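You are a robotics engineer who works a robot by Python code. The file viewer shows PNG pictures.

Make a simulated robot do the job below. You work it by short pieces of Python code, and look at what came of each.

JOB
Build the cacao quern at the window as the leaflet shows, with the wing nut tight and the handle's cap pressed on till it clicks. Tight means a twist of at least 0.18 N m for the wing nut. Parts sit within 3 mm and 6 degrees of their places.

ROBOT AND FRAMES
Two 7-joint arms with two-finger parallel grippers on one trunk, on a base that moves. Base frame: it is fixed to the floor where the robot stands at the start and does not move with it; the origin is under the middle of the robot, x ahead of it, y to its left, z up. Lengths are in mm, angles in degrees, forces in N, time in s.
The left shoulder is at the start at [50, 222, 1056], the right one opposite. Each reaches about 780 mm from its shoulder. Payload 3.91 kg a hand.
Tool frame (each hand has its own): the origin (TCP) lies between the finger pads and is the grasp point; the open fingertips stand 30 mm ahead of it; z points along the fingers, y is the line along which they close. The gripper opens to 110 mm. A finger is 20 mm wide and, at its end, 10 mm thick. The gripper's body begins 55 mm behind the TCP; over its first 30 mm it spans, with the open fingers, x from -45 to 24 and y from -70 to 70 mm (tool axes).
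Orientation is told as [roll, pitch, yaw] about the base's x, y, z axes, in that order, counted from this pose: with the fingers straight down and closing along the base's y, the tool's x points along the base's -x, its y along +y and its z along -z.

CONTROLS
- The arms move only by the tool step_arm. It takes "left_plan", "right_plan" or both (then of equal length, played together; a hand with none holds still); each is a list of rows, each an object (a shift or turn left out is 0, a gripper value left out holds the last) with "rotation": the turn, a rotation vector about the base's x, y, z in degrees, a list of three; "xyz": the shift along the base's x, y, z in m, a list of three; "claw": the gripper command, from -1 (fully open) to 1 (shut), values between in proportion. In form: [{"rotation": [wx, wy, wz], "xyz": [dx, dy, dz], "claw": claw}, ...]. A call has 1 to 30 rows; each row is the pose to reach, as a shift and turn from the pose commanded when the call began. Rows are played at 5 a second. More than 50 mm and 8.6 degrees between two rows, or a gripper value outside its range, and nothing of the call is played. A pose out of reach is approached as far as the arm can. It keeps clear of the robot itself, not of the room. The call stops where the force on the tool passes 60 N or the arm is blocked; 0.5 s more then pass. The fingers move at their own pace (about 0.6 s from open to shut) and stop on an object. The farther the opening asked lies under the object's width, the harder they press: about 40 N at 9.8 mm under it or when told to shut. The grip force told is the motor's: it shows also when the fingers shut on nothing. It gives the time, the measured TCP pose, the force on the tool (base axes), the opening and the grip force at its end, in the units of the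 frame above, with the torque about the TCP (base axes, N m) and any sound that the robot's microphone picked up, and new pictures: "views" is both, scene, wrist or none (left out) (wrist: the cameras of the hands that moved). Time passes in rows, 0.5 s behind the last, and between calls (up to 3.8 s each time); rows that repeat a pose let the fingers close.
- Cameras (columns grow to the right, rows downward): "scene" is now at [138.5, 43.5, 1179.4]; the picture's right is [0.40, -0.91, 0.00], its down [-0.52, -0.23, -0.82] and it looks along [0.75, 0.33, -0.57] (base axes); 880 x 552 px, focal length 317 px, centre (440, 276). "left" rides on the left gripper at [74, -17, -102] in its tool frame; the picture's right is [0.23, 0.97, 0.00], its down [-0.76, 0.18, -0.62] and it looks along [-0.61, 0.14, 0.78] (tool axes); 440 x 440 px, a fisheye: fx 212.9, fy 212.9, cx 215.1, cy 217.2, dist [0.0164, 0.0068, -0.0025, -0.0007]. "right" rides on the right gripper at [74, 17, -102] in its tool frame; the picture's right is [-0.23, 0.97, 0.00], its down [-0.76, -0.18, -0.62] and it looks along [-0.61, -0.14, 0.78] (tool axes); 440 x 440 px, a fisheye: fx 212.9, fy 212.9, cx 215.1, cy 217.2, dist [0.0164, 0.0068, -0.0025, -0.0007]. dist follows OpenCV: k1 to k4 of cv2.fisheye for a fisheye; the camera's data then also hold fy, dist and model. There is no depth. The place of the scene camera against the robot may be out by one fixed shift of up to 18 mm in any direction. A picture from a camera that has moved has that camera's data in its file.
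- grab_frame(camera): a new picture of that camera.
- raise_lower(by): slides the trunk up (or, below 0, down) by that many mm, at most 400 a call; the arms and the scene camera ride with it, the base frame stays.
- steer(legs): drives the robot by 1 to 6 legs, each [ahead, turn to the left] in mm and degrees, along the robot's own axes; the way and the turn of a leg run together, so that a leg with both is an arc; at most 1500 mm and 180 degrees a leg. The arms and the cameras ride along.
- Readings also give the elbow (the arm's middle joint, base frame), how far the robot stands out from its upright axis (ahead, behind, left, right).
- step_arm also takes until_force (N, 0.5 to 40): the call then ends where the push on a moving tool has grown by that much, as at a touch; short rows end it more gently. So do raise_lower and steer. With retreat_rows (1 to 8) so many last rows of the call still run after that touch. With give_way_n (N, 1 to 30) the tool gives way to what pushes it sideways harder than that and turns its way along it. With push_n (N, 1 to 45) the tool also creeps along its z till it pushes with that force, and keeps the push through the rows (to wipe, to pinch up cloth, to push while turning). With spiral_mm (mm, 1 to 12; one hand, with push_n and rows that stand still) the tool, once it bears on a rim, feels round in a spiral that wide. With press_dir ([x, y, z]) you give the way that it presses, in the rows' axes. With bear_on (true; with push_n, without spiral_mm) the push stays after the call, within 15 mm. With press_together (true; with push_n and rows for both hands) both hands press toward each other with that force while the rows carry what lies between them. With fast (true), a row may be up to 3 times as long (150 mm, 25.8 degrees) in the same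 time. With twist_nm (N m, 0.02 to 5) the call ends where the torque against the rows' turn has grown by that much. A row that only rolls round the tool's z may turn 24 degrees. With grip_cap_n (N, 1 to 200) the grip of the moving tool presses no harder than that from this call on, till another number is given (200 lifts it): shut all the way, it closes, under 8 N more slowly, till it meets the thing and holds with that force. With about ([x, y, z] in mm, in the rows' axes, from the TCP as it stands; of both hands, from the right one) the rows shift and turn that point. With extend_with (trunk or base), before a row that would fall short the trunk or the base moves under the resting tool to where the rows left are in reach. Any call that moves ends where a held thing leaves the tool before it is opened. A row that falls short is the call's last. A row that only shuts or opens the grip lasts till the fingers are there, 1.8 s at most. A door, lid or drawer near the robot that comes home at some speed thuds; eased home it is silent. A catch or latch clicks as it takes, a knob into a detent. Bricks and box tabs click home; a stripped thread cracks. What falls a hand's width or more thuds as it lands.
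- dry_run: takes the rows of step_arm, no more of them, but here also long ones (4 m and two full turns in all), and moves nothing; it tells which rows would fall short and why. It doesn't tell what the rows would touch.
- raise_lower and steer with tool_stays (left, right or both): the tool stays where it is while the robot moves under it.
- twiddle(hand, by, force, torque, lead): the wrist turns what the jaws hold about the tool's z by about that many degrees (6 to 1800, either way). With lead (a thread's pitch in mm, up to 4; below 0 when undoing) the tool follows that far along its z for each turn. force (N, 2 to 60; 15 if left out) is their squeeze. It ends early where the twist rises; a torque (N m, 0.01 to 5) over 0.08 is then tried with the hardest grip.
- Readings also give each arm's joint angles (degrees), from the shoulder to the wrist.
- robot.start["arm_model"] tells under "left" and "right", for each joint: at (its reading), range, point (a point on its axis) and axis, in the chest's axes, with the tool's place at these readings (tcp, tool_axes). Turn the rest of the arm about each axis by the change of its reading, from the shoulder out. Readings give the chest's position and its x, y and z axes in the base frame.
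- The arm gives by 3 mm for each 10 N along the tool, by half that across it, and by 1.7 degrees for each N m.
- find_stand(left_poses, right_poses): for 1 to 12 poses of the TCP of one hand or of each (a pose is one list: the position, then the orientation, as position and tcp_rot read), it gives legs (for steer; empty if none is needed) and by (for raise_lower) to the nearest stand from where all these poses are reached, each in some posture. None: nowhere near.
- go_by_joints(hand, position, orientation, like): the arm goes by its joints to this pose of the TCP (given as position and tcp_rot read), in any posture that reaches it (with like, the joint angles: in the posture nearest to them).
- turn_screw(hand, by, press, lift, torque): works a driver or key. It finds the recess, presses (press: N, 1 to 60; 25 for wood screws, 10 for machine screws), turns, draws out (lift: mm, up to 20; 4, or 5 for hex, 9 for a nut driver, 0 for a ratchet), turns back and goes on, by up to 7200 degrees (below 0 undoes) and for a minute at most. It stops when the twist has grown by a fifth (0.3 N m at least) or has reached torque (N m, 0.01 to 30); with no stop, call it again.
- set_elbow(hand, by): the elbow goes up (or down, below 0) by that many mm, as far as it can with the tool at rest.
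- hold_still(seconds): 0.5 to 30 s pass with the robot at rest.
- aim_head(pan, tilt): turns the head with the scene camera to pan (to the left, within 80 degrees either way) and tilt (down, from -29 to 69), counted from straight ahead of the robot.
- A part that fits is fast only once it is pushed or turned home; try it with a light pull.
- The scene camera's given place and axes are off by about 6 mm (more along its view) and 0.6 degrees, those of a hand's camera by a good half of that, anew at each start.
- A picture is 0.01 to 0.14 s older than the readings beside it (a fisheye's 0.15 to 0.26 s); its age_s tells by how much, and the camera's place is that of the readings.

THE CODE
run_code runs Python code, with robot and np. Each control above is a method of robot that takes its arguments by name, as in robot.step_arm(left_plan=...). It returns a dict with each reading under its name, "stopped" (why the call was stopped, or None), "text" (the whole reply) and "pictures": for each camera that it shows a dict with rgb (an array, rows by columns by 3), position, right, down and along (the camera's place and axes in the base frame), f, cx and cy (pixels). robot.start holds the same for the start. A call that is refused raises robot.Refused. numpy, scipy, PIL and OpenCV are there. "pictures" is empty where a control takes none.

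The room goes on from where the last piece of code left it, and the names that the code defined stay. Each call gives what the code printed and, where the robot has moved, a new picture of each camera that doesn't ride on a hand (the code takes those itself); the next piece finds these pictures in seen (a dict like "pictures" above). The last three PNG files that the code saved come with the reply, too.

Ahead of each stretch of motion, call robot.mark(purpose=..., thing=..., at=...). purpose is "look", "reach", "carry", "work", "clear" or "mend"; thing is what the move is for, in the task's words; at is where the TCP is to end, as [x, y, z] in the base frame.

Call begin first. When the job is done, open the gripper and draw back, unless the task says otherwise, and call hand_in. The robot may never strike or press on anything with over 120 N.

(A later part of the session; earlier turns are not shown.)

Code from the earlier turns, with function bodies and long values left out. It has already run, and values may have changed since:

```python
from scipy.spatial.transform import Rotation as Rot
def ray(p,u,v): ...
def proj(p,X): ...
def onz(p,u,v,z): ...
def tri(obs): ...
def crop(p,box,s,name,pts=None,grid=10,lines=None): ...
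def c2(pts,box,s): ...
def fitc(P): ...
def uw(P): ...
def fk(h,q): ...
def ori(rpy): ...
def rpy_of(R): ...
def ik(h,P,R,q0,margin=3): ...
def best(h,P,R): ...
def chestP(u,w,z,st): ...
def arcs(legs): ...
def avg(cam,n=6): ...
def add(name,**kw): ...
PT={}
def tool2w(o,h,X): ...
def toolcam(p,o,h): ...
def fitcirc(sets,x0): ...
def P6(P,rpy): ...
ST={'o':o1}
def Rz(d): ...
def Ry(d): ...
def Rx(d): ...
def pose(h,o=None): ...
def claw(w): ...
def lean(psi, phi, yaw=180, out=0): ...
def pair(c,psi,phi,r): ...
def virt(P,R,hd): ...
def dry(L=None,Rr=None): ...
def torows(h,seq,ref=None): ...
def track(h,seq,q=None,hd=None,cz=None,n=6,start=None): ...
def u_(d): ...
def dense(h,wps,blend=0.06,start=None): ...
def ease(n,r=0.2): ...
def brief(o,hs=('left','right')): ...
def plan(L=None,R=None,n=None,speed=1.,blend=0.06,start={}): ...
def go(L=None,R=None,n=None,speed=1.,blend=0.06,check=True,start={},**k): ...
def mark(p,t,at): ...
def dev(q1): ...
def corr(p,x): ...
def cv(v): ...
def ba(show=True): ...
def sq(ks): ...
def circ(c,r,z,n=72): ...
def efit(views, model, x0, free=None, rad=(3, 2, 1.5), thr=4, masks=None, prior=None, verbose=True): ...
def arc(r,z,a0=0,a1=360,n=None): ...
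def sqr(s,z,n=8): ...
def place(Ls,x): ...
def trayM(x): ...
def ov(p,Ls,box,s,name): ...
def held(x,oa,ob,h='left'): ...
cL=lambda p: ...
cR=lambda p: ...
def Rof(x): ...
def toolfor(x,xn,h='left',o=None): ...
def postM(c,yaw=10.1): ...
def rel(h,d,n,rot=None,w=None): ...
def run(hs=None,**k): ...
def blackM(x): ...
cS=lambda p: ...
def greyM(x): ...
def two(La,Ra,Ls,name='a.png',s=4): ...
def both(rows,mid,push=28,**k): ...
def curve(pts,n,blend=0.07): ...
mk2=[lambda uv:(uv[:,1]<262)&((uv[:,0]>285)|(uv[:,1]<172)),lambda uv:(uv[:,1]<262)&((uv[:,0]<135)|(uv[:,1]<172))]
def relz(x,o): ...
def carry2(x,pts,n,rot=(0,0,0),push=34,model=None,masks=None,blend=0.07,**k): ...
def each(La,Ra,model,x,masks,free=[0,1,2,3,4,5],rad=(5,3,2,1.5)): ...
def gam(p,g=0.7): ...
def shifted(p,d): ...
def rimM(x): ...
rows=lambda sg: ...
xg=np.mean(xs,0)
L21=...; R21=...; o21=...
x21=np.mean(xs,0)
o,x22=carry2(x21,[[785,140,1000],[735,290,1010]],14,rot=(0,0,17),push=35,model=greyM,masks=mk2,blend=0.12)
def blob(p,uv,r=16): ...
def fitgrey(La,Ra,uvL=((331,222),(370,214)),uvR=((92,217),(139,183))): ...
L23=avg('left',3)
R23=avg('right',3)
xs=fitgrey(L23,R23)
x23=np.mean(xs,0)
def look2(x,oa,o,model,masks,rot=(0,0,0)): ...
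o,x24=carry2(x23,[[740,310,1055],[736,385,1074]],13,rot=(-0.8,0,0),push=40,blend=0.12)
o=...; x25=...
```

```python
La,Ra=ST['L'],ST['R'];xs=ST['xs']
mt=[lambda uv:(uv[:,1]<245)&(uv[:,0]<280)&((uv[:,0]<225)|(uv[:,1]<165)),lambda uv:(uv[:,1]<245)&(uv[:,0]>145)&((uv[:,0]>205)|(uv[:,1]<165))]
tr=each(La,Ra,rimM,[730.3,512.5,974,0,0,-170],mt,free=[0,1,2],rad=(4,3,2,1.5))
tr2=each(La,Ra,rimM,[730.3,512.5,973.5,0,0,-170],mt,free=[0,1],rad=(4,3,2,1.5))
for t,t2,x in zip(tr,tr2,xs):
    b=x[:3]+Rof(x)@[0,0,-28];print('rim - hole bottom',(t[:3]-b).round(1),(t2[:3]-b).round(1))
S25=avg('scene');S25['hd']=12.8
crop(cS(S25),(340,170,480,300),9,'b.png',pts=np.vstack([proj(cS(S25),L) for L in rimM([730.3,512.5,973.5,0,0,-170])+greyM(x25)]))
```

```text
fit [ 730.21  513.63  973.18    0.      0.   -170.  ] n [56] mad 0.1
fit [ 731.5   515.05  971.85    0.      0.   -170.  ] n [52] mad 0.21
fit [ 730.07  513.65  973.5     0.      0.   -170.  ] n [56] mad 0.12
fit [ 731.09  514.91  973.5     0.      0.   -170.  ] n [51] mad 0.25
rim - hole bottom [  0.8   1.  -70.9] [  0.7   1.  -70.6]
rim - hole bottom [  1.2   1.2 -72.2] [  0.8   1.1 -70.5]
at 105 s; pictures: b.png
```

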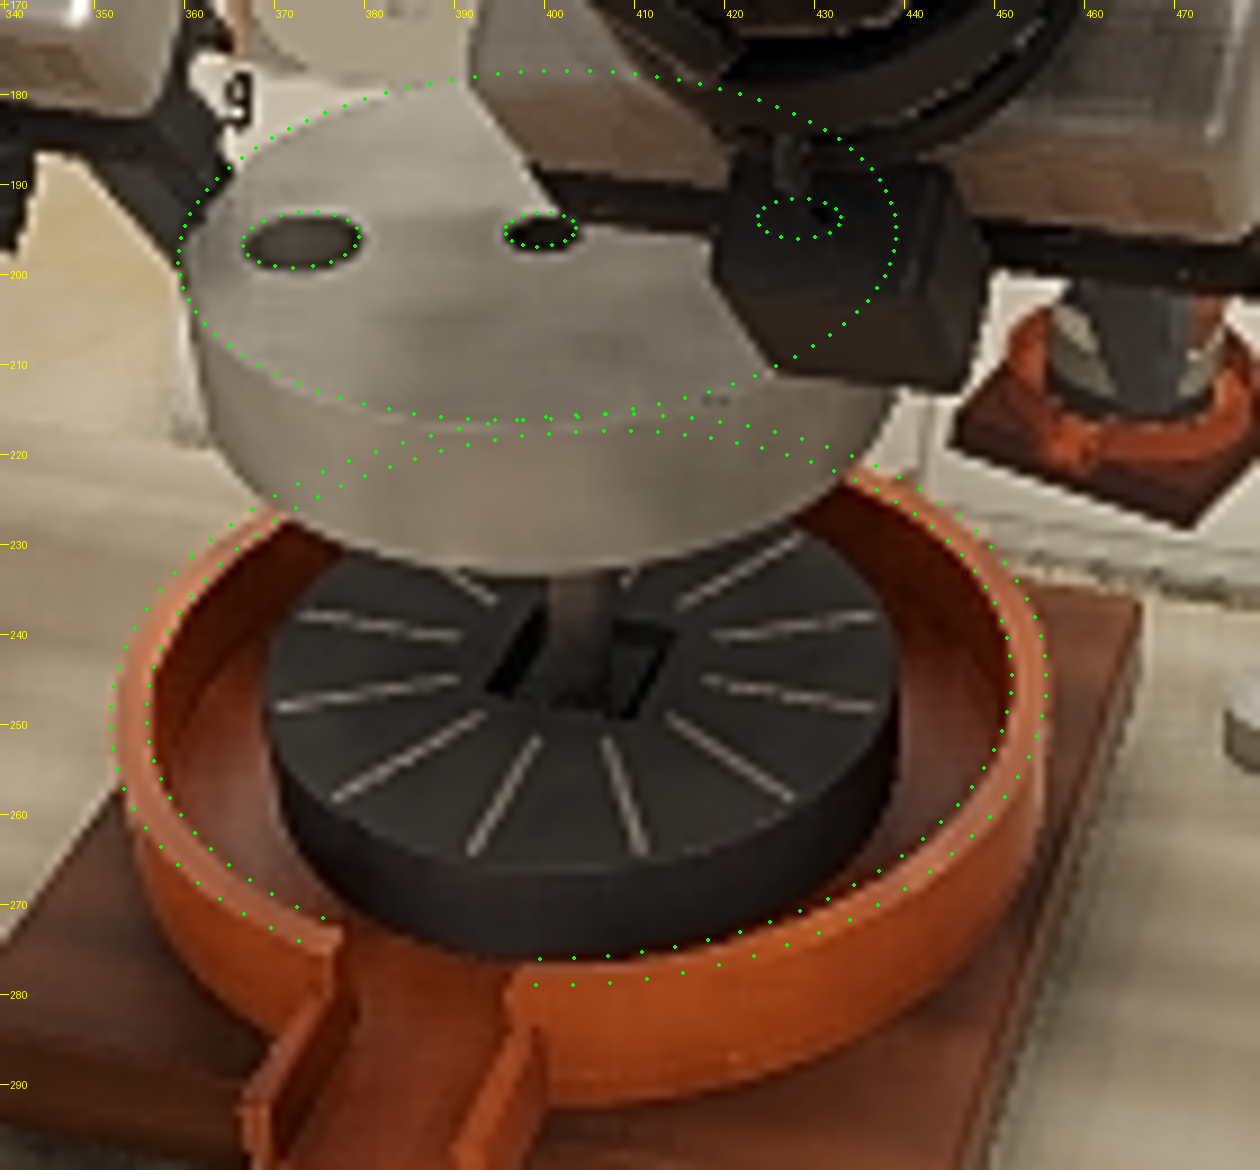

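```python
rows=[{'xyz':[0.0002,0.0007,-z/1000],'rotation':[0.2,-0.6,0]} for z in[2]+list(range(6,50,4))]
o=both(rows,x25[:3]-[0,0,28],push=36,until_force=6)
x26=look2(x25,o,o,None,None) if o['stopped'] else None
if x26 is None: ST['L']=avg('left',3);ST['R']=avg('right',3)
two(ST['L'],ST['R'],None)
```

```text
t 107.6 stopped None base [191.6, 207.7, 12.8] chest z 1231.8
  left [703.2, 598.9, 1037.7] [-2.1, 38.0, -169.8] F [-5.8, 33.2, -4.0] T [0.61, 0.13, 0.32] w 33.7 g 0.0 q [  70.   52.  -72.   97. -129.   67.   46.]
  right [733.6, 424.0, 1039.3] [3.8, 38.2, -170.9] F [6.5, -35.9, -2.3] T [-0.67, -0.06, -0.33] w 33.2 g 0.1 q [  92.  -10. -102.   61. -122.   76.   84.]
  >> left joints allow a turn about the tool's z of: [230.0, -160.0]
  >> right joints allow a turn about the tool's z of: [110.0, -260.0]
at 108 s; pictures: scene, a.png
```

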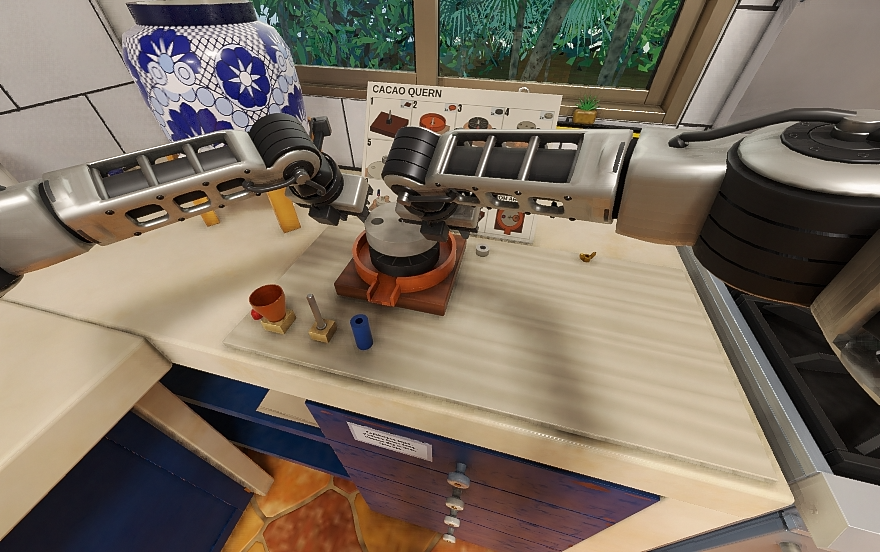

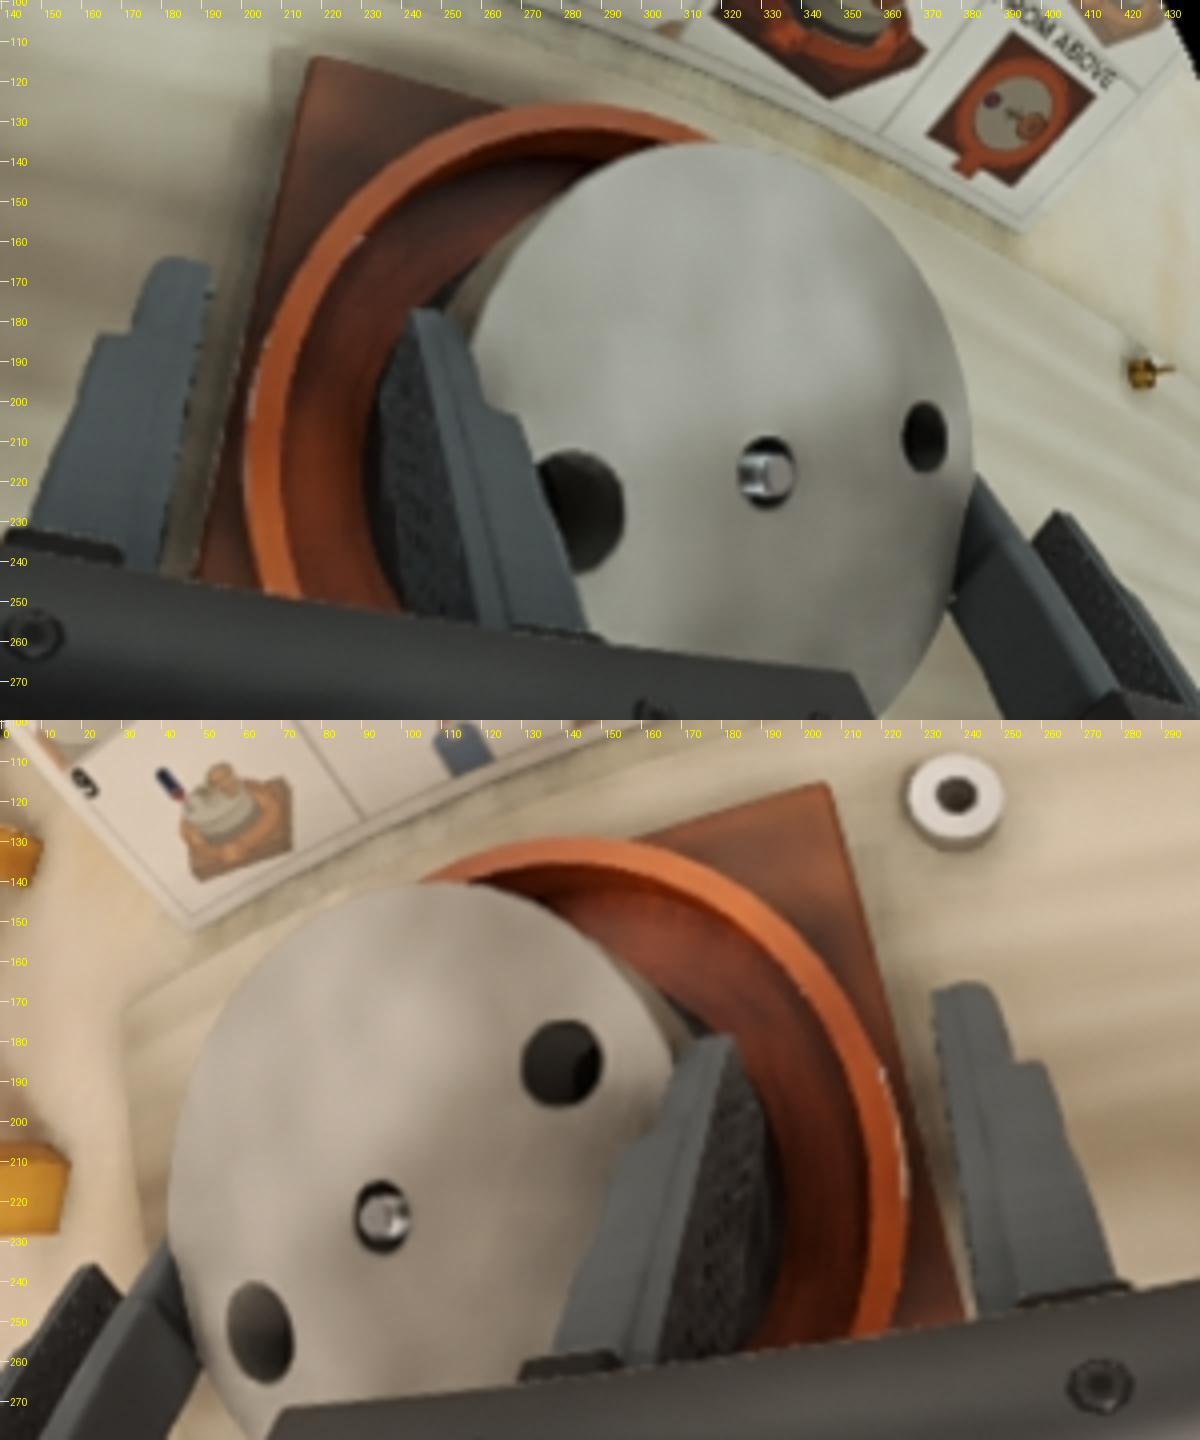

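```python
o=both([{'xyz':[0,0,-z/1000]} for z in(3,7,11,15,19,22,25,27,29)],[730.3,513,1010],push=28,until_force=10)
zm=(o['left_position'][2]+o['right_position'][2])/2;print(zm)
if zm<1018:
    mark('clear','grey upper stone',pose('right')[0]+[0,-5,60])
    o=both([{'xyz':[0,0,z/1000]} for z in(1,2,2,2)],[730.3,513,1000],push=1)
    L27=avg('left',3);R27=avg('right',3);two(L27,R27,None)
```

```text
t 110.0 stopped stopped in row 9 (right hand): the force on the tool changed by as much as was asked; the commanded pose now lies on the row's line, as far along as the tool got base [191.5, 207.7, 12.8] chest z 1232.3
  left [702.6, 601.1, 1016.4] [-1.5, 38.3, -169.6] F [0.5, 4.0, 1.0] T [0.03, -0.01, 0.05] w 37.2 g 0.1 q [  68.   52.  -72.   96. -131.   64.   46.]
  right [732.3, 418.6, 1018.1] [3.3, 38.6, -171.5] F [0.1, -6.2, 3.0] T [-0.01, 0.02, -0.03] w 36.7 g 0.0 q [  90.  -10. -104.   62. -124.   74.   86.]
  >> left joints allow a turn about the tool's z of: [240.0, -160.0]
  >> right joints allow a turn about the tool's z of: [100.0, -260.0]
  >> stopped in row 9 (right hand): the force on the tool changed by as much as was asked; the commanded pose now lies on the row's line, as far along as the tool got
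1017.25
t 111.0 stopped None base [191.6, 207.8, 12.8] chest z 1232.8
  left [701.4, 603.1, 1018.2] [-1.2, 38.2, -169.7] F [0.4, 0.8, -0.7] T [0.03, 0.01, 0.02] w 37.4 g 0.1 q [  68.   53.  -72.   96. -130.   64.   46.]
  right [733.2, 418.4, 1019.5] [3.1, 38.6, -171.3] F [-0.3, -1.7, -0.9] T [-0.01, 0.01, 0.0] w 37.7 g 0.2 q [  90.   -9. -104.   62. -124.   74.   86.]
  >> left joints allow a turn about the tool's z of: [230.0, -160.0]
  >> right joints allow a turn about the tool's z of: [100.0, -260.0]
at 111 s; pictures: scene, a.png
```

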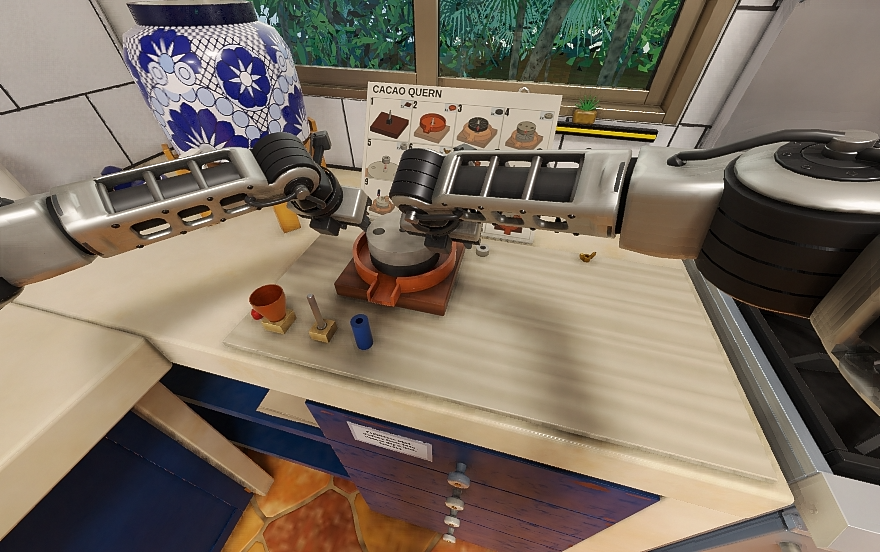

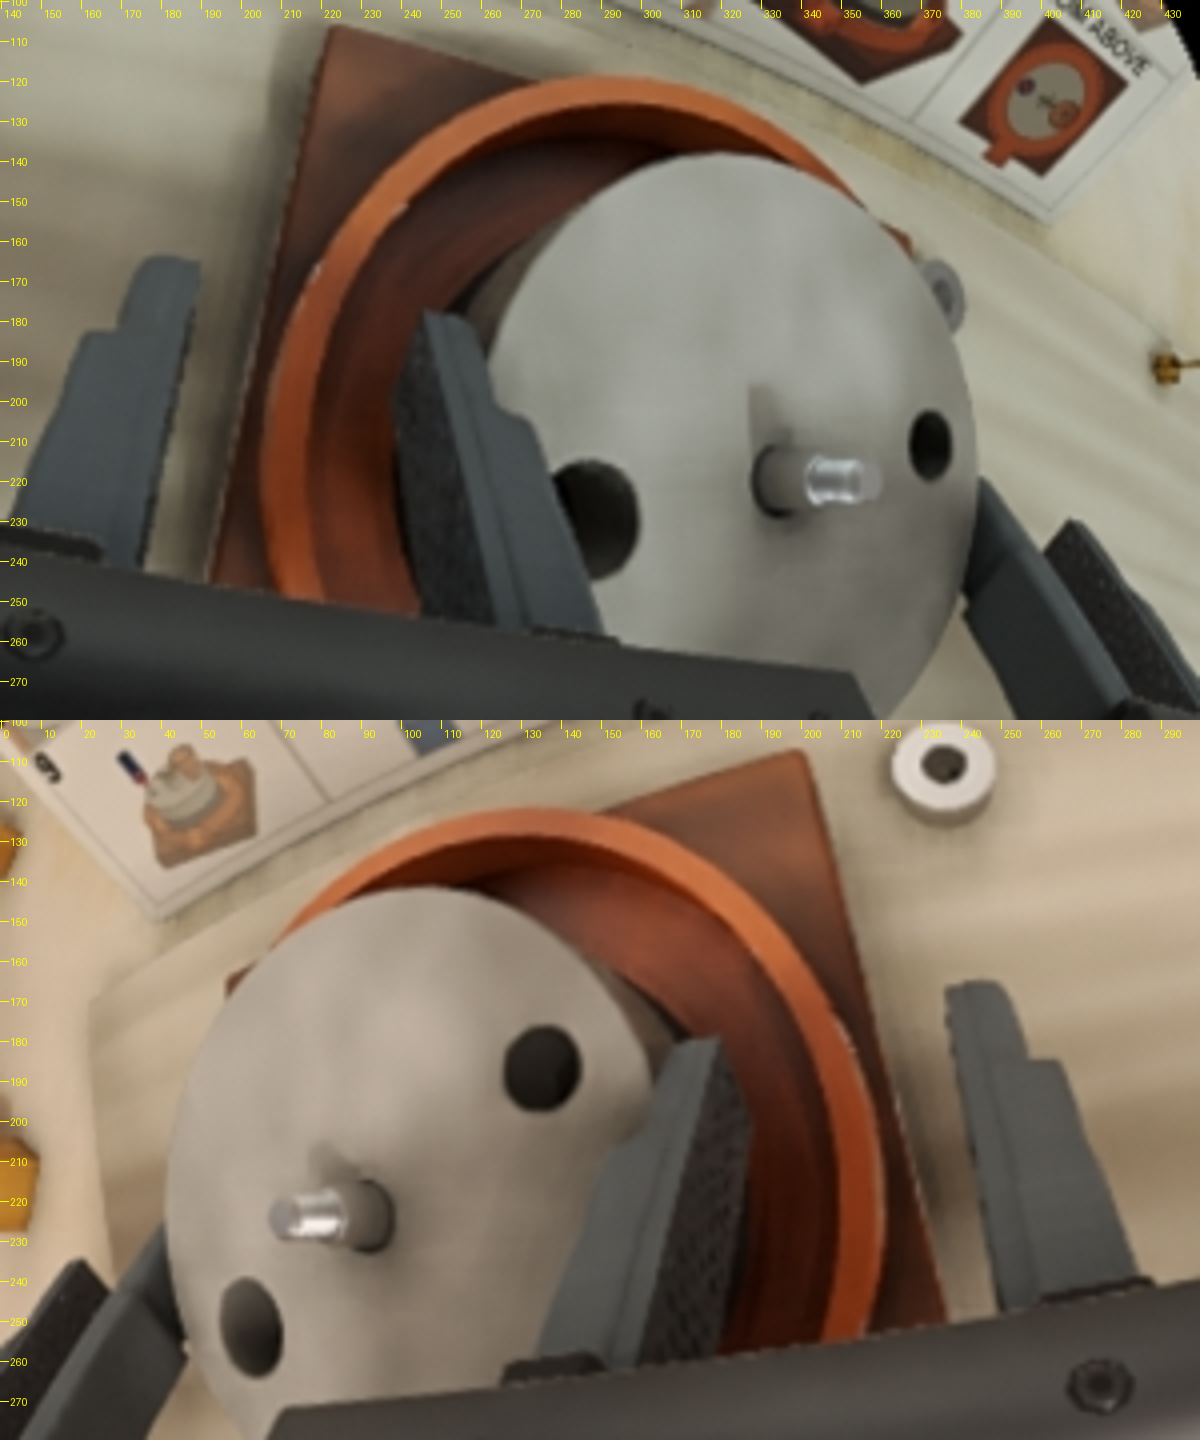

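```python
xs=fitgrey(L27,R27,uvL=((330,220),(372,211)),uvR=((94,224),(135,187)));print([x[:6].round(1) for x in xs])
PL,RL=pose('left');PR,RR=pose('right');eo=u_(100)
C0=np.array([191.6,207.8,0]);park=C0+Rz(12.8)@[400,270,1110]
mark('clear','grey upper stone',park)
o=go(L=[(PL+5*eo+[0,0,4],RL),(PL+10*eo+[-8,0,50],RL),(park,lean(12.8,22))],R=[(PR-5*eo+[0,0,4],RR),(PR-8*eo+[-2,0,30],RR),(PR-8*eo+[-5,0,66],RR)],n=12,blend=0.04)
if o:
    mark('reach','grey upper stone',[730,560,1015])
    o=robot.steer(legs=[[0,47]],tool_stays='right');ST['o']=o;brief(o)
    o=robot.aim_head(pan=-27,tilt=43);ST['o']=o
```

```text
holes [ 728.7  510.2 1007.3] [ 25.2 -38.6   0.7] [[334.3, 222.8], [372.1, 211.0]] [[93.4, 225.0], [135.1, 187.1]]
fit [ 729.35  512.66 1009.42    0.44    0.29  -58.92   64.37    6.38   10.32   42.84    7.62   46.91] n [79] mad 0.19
fit [ 730.91  512.81 1006.3     0.5     0.4   -58.88   64.37    6.38   10.32   42.84    7.62   46.91] n [79] mad 0.25
[array([ 729.3,  512.7, 1009.4,    0.4,    0.3,  -58.9]), array([ 730.9,  512.8, 1006.3,    0.5,    0.4,  -58.9])]
t 113.9 stopped None base [191.6, 207.8, 12.8] chest z 1234.6
  left [520.6, 560.1, 1109.5] [-0.3, 22.0, -167.2] F [0.3, 0.4, 0.1] T [0.01, 0.02, 0.01] w 37.5 g 0.0 q [  76.   71.  -63.  130. -103.   92.   57.]
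  right [730.2, 412.2, 1085.5] [2.9, 38.6, -171.2] F [-0.1, -0.3, 0.8] T [-0.01, 0.01, 0.01] w 37.6 g 0.0 q [  96.   -6.  -99.   67. -119.   79.   83.]
  >> left joints allow a turn about the tool's z of: [230.0, -110.0]
  >> right joints allow a turn about the tool's z of: [110.0, -260.0]
t 121.4 stopped None base [192.7, 214.3, 60.9] chest z 1230.9
  left [153.1, 685.6, 1109.7] [-0.2, 21.9, -118.7] F [-0.2, 0.6, 0.7] T [-0.01, 0.01, 0.0] w 37.5 g 0.0 q [  76.   71.  -62.  130. -103.   93.   57.]
  right [725.4, 422.3, 1086.0] [3.0, 38.4, -169.9] F [-0.4, -0.6, -1.0] T [-0.01, 0.03, -0.02] w 37.6 g 0.0 q [ 104.   65. -105.  120. -123.   98.  105.]
at 123 s; pictures: scene
```

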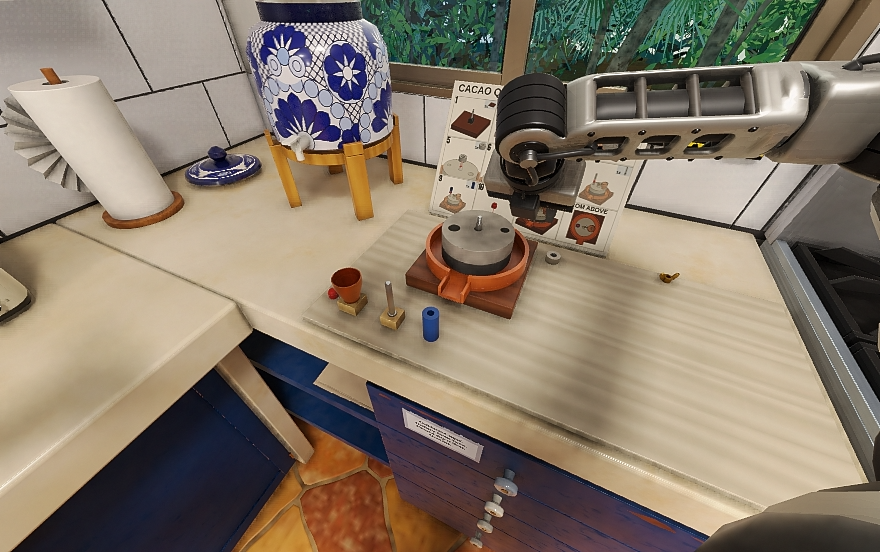

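```python
o=ST['o'];print(o['text'])
S28=avg('scene');S28['hd']=60.9;R28=avg('right',4);o28=o
xg2=xg.copy();xg2[:6]=[730.2,512.7,1006,0,0,-58.9]
keys=['spacer','nut','blue','pintop','hop','red','bFLt','bFRt','bBRt','bBLt']
K=[np.array([PT[k] for k in keys])]
ov(cR(R28),greyM(xg2)+rimM([730.6,513,973.5,0,0,-170])+K,(0,60,330,280),5,'a.png')
ov(cS(S28),greyM(xg2)+rimM([730.6,513,973.5,0,0,-170])+K,(320,190,690,350),5,'b.png')
```

```text
clock: 122.8
left_position: [153.1, 685.6, 1109.7]
left_tcp_rot: [-0.2, 21.9, -118.7]
left_ft_force: [-0.1, -0.3, 0.3]
left_wrist_torque: [-0.02, 0.01, 0.0]
left_width: 37.5
left_grasp_force: 0.0
left_joint angles: [76.5, 70.6, -62.4, 130.4, -102.8, 92.8, 57.3]
left_elbow: [-159.6, 598.7, 1215.1]
right_position: [725.3, 422.5, 1086.0]
right_tcp_rot: [3.0, 38.4, -169.8]
right_ft_force: [0.5, -0.1, -0.6]
right_wrist_torque: [0.02, 0.05, 0.0]
right_width: 37.6
right_grasp_force: 0.0
right_joint angles: [103.7, 64.6, -105.3, 119.7, -122.7, 97.7, 105.0]
right_elbow: [711.5, 142.7, 1261.5]
trunk travel left (down, up): [-473.0, 9.0]
robot x, y, heading: [192.7, 214.3, 60.9]
stands out: [482.0, 293.0, 564.0, 549.0]
chest position: [194.8, 211.9, 1230.9]
chest axes: [[0.4882, 0.8727, 0.0], [-0.8727, 0.4882, 0.0], [0.0, 0.0, 1.0]]
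head pan, tilt: [-27.0, 43.1]
stops so far: 1
at 123 s; pictures: a.png, b.png
```

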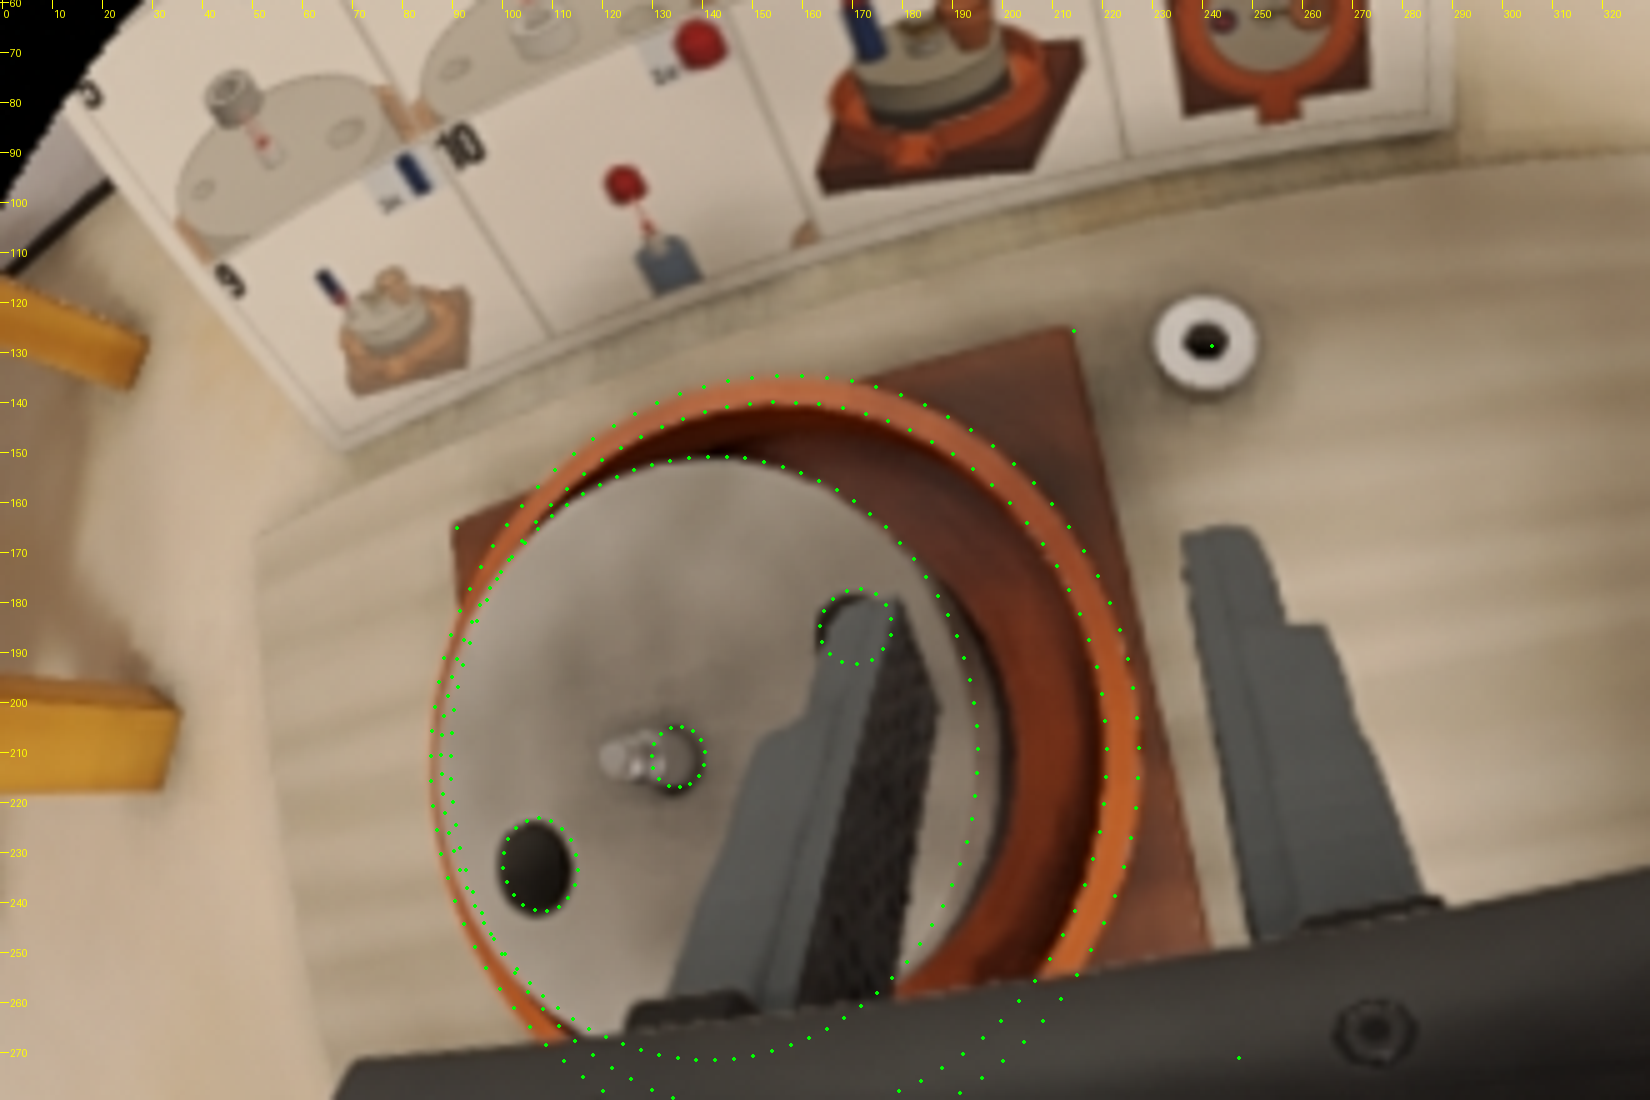

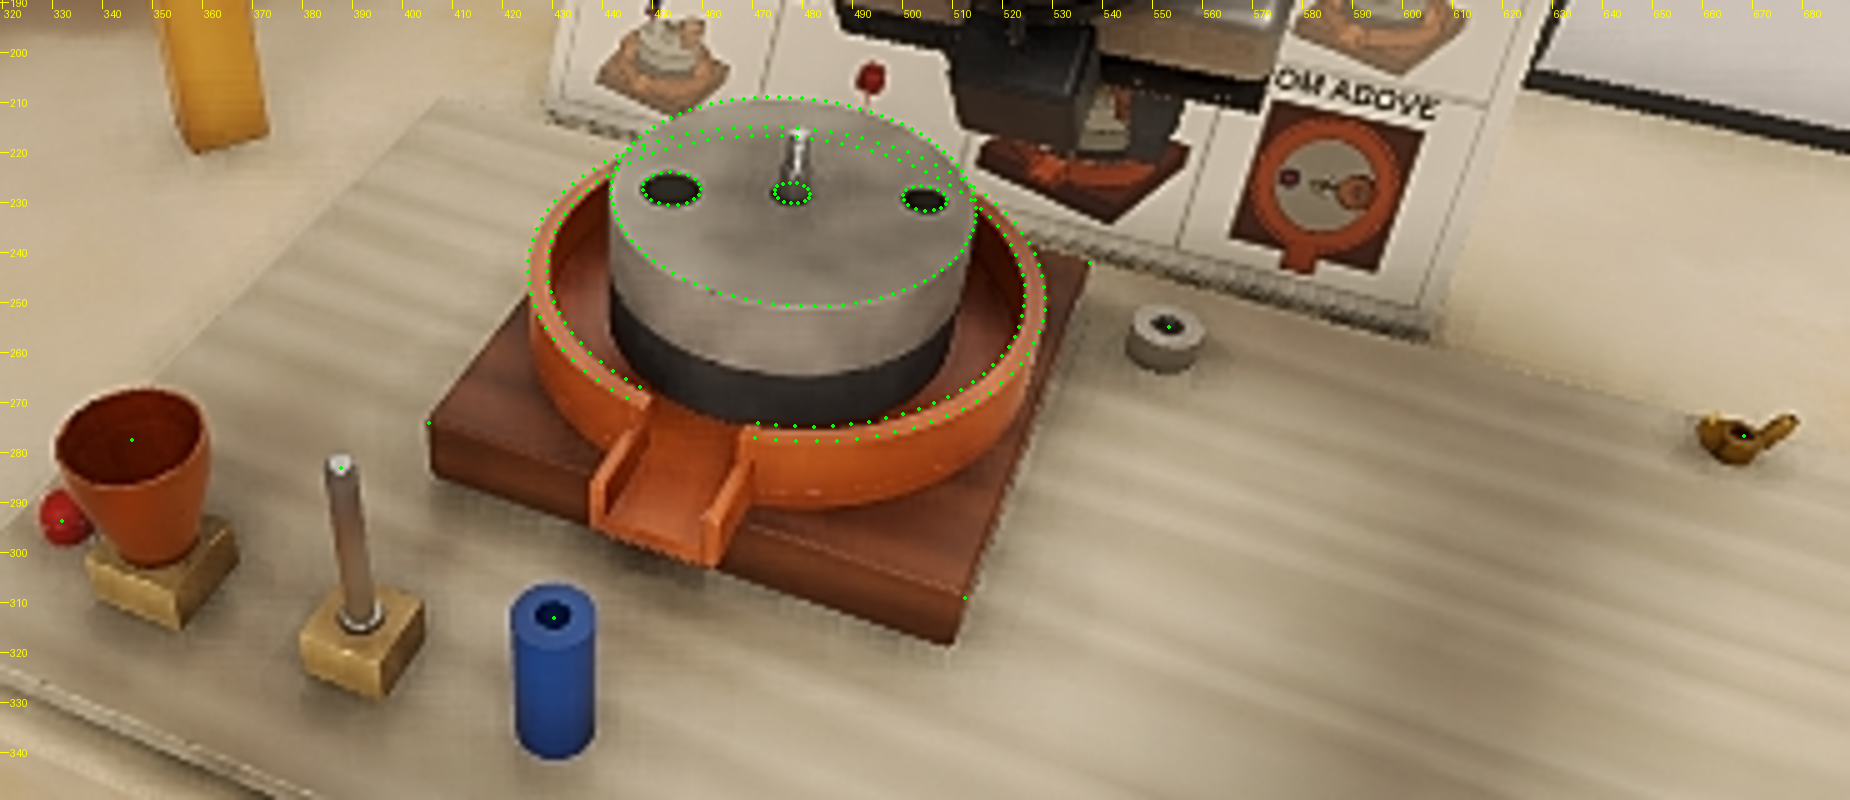

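```python
PC=np.array([730.2,512.8,0])
def chord(th,r,z): return PC+r*u_(th)+[0,0,z],ori([0,0,th-180])
TH0=90
seq=[chord(TH0,52,1085),chord(TH0,52,1016)]+[chord(t,47,1014) for t in np.linspace(TH0,TH0+159,7)]
print(dry(None,seq));track('right',seq,n=3)
Pm=np.array([728,500,1092.])
mark('reach','grey upper stone',chord(TH0,47,1014)[0])
o=go(R=[(Pm,lean(40,15,205),90),(*chord(TH0,55,1075),110),(*chord(TH0,54,1050),110)],blend=0.08)
R29=avg('right',3);o29=o
x29=efit([cR(R29)],greyM,xg2,free=[0,1,2,5],masks=[lambda uv:uv[:,1]<235])
ov(cR(R29),greyM(x29),(50,40,400,280),4,'a.png')
```

```text
every row is in reach
right [ 730.  565. 1085.] [ 97.  38. -94.  61. -85.  93.  -6.] 0.0 elbow [ 678.  281. 1260.]
right [ 730.  565. 1016.] [ 90.  38. -96.  61. -87.  85.  -6.] 0.0 elbow [ 680.  281. 1230.]
right [ 730.  560. 1014.] [ 90.  39. -96.  63. -87.  85.  -6.] 0.0 elbow [ 682.  276. 1229.]
right [ 709.  555. 1014.] [ 90.  41. -96.  69. -88.  85. -27.] 0.0 elbow [ 686.  268. 1230.]
right [ 693.  541. 1014.] [ 91.  44. -96.  77. -88.  85. -49.] 0.0 elbow [ 692.  254. 1231.]
right [ 684.  521. 1014.] [ 91.  48. -96.  84. -89.  84. -73.] 0.0 elbow [ 699.  234. 1231.]
right [ 685.  500. 1014.] [ 91.  52. -96.  89. -89.  84. -98.] 0.0 elbow [ 704.  213. 1232.]
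right [ 696.  481. 1014.] [  91.   56.  -96.   91.  -90.   84. -126.] 0.0 elbow [ 708.  194. 1232.]
right [ 713.  469. 1014.] [  91.   58.  -96.   91.  -90.   84. -156.] 0.0 elbow [ 710.  182. 1232.]
t 126.1 stopped None base [192.7, 214.3, 60.9] chest z 1230.5
  right [729.0, 566.7, 1049.3] [-0.2, 0.0, -90.1] F [0.0, -0.6, -0.9] T [0.04, -0.01, -0.01] w 109.8 g 0.0 q [ 96.  37. -99.  60. -83.  87.  -6.]
  >> right joints allow a turn about the tool's z of: [180.0, -160.0]
fit [ 727.46  514.61 1006.11    0.      0.    -59.24   64.37    6.38   10.32   42.84    7.62   46.91] n [78] mad 0.24
at 126 s; pictures: scene, a.png
```

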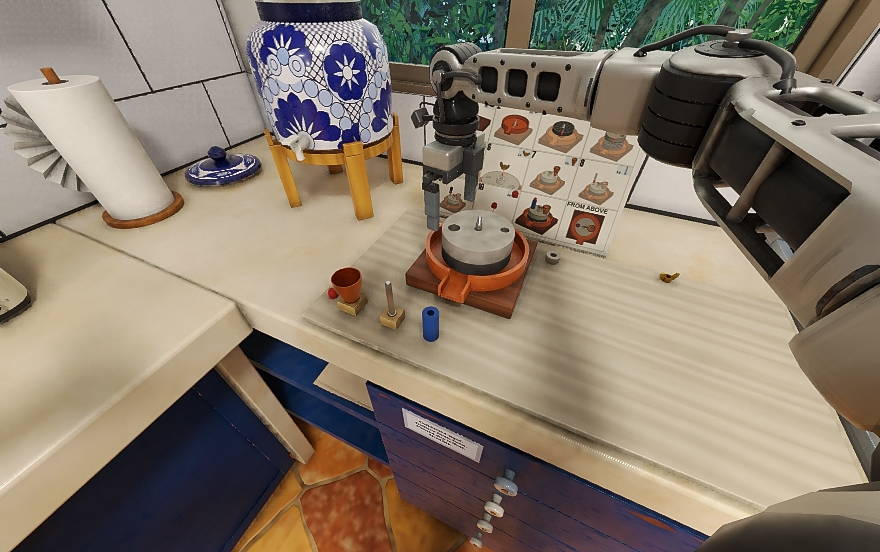

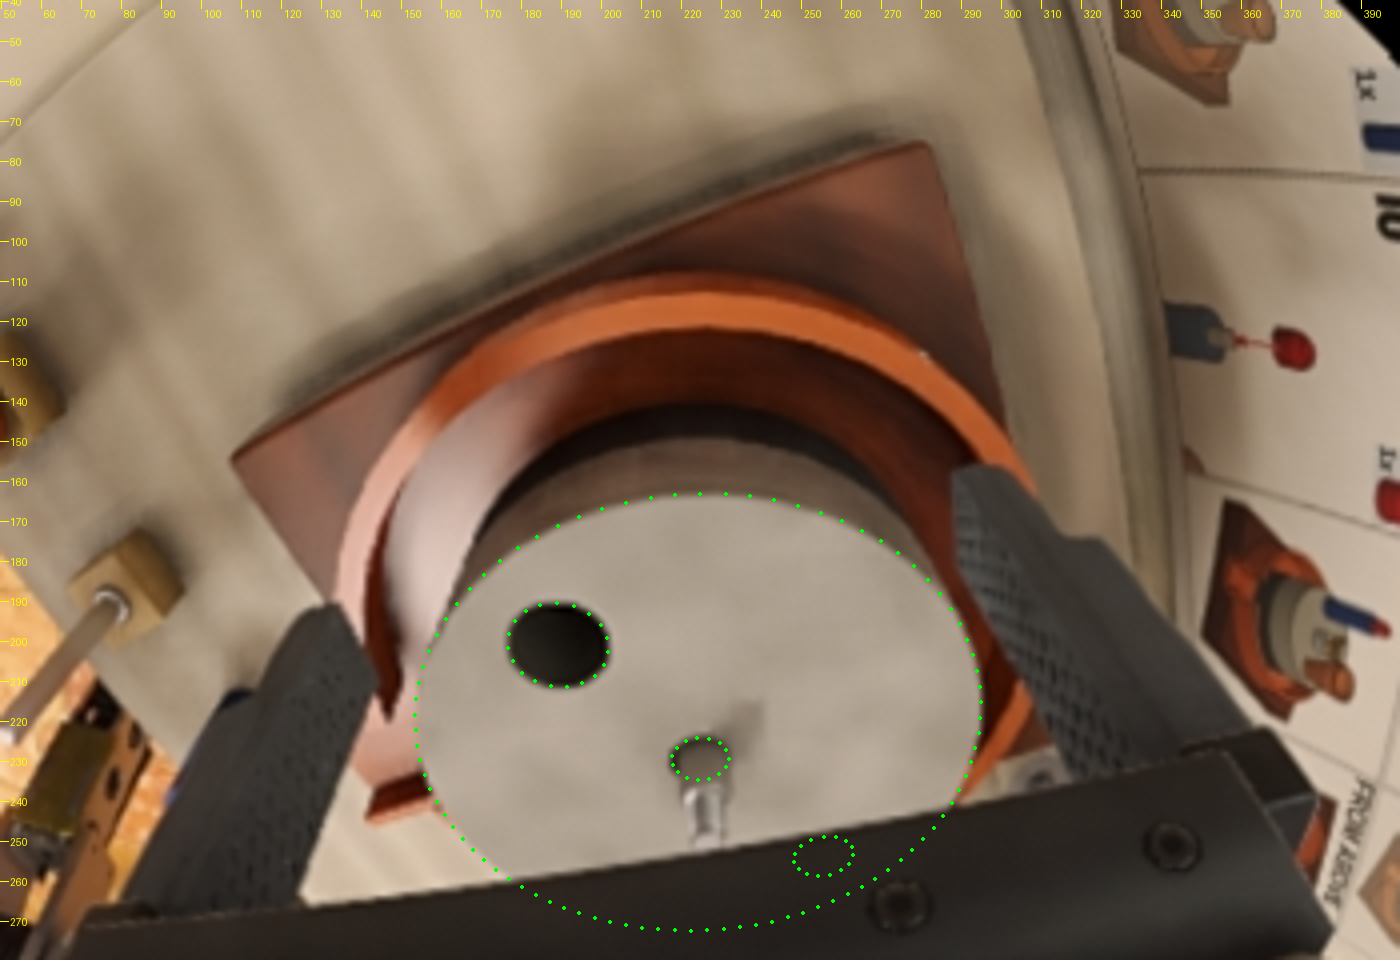

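```python
PC=np.array([728.8,512.8,0]);ST['w_right']=110
o=go(R=[chord(TH0,52,1020),chord(TH0,48,1014)],n=7,blend=0.1)
R30=avg('right',3);o30=o;print(toolcam(R30,o30,'right')['position'],toolcam(R29,o29,'right')['position'])
x30=efit([cR(R30)],greyM,x29,free=[0,1,2,5],masks=[lambda uv:uv[:,1]<235])
o=run(right_plan=[{'claw':claw(92)}]*3,grip_cap_n=20)
R31=avg('right',3);o31=o
ov(cR(R31),greyM(x30),(50,40,400,280),4,'a.png')
```

```text
t 127.9 stopped None base [192.7, 214.3, 60.9] chest z 1230.5
  right [731.4, 560.8, 1015.2] [-0.1, -0.1, -90.1] F [-1.2, -0.8, -0.1] T [0.01, 0.0, 0.0] w 109.8 g 0.1 q [  92.   38. -100.   62.  -84.   83.   -6.]
  >> right joints allow a turn about the tool's z of: [180.0, -160.0]
[  74.05351541   16.99376559 -101.25921581] [  76.33042703   17.01135067 -101.86000126]
fit [ 728.28  513.75 1008.34    0.      0.    -61.22   64.37    6.38   10.32   42.84    7.62   46.91] n [51] mad 0.24
t 129.1 stopped None base [192.8, 214.3, 60.9] chest z 1230.9
  right [730.5, 564.6, 1015.9] [0.3, 0.5, -90.0] F [0.8, 7.8, 0.4] T [0.06, 0.07, 0.01] w 94.6 g 8.8 q [  92.   38. -100.   62.  -85.   83.   -6.]
  >> right joints allow a turn about the tool's z of: [180.0, -160.0]
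at 129 s; pictures: scene, a.png
```

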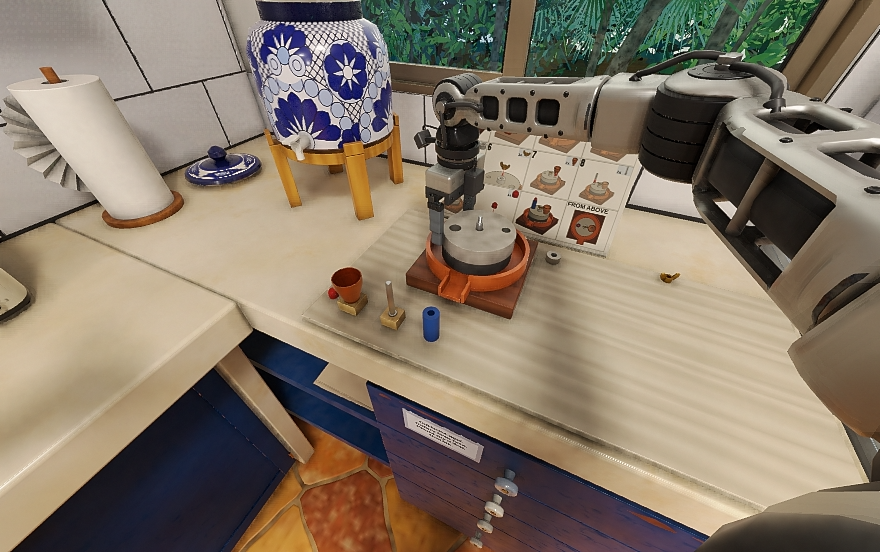

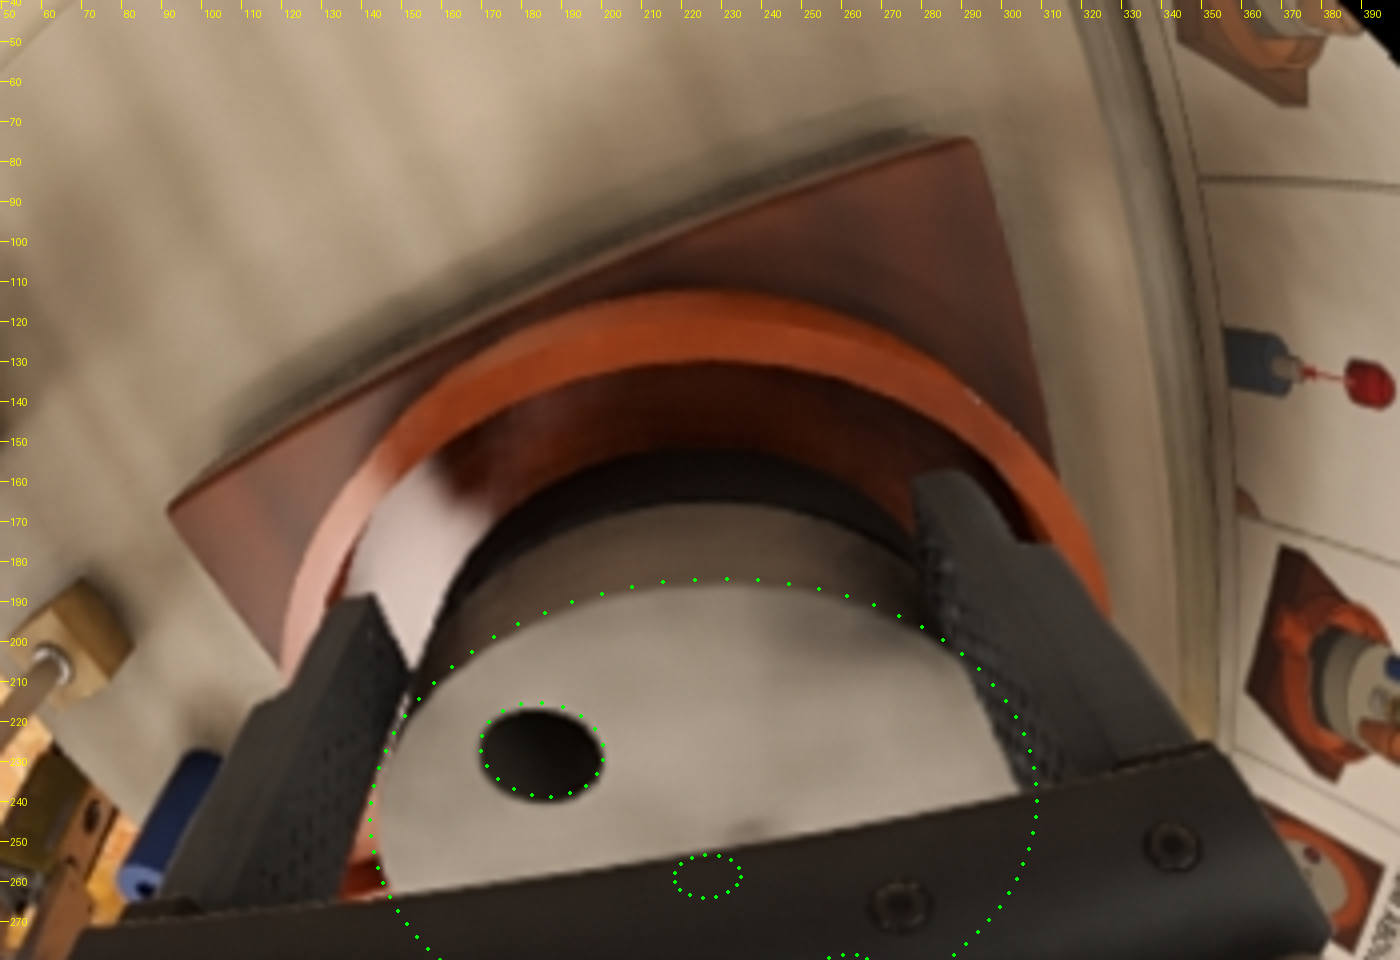

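```python
PC=np.array([730.4,511.8,0]);Pc=np.array([731.0,560.8,0])
def orbit(Pc,ang,n):
    return [{'xyz':((Rz(ang*t)@(Pc-PC)-(Pc-PC))/1000).tolist(),'rotation':[0,0,ang*t]} for t in ease(n)],PC+Rz(ang)@(Pc-PC)
mark('work','grey upper stone',chord(TH0+159,50,1015)[0])
rows,Pc=orbit(Pc,60,10)
o=run(right_plan=rows)
R32=avg('right',3);o32=o;S32=avg('scene');S32['hd']=60.9
x32=xg2.copy();x32[5]=-59+60
a1=ov(cR(R32),greyM(x32),(50,40,400,280),3,'a.png');ov(cS(S32),greyM(x32),(400,170,560,320),6,'b.png')
```

```text
t 131.4 stopped None base [192.7, 214.2, 60.9] chest z 1234.8
  right [683.4, 539.5, 1014.5] [0.2, 0.5, -30.5] F [-8.0, 2.1, 0.8] T [0.0, 0.05, -0.27] w 92.9 g 2.4 q [ 92.  44. -99.  79. -87.  82. -54.]
  >> right joints allow a turn about the tool's z of: [230.0, -110.0]
at 131 s; pictures: scene, a.png, b.png
```

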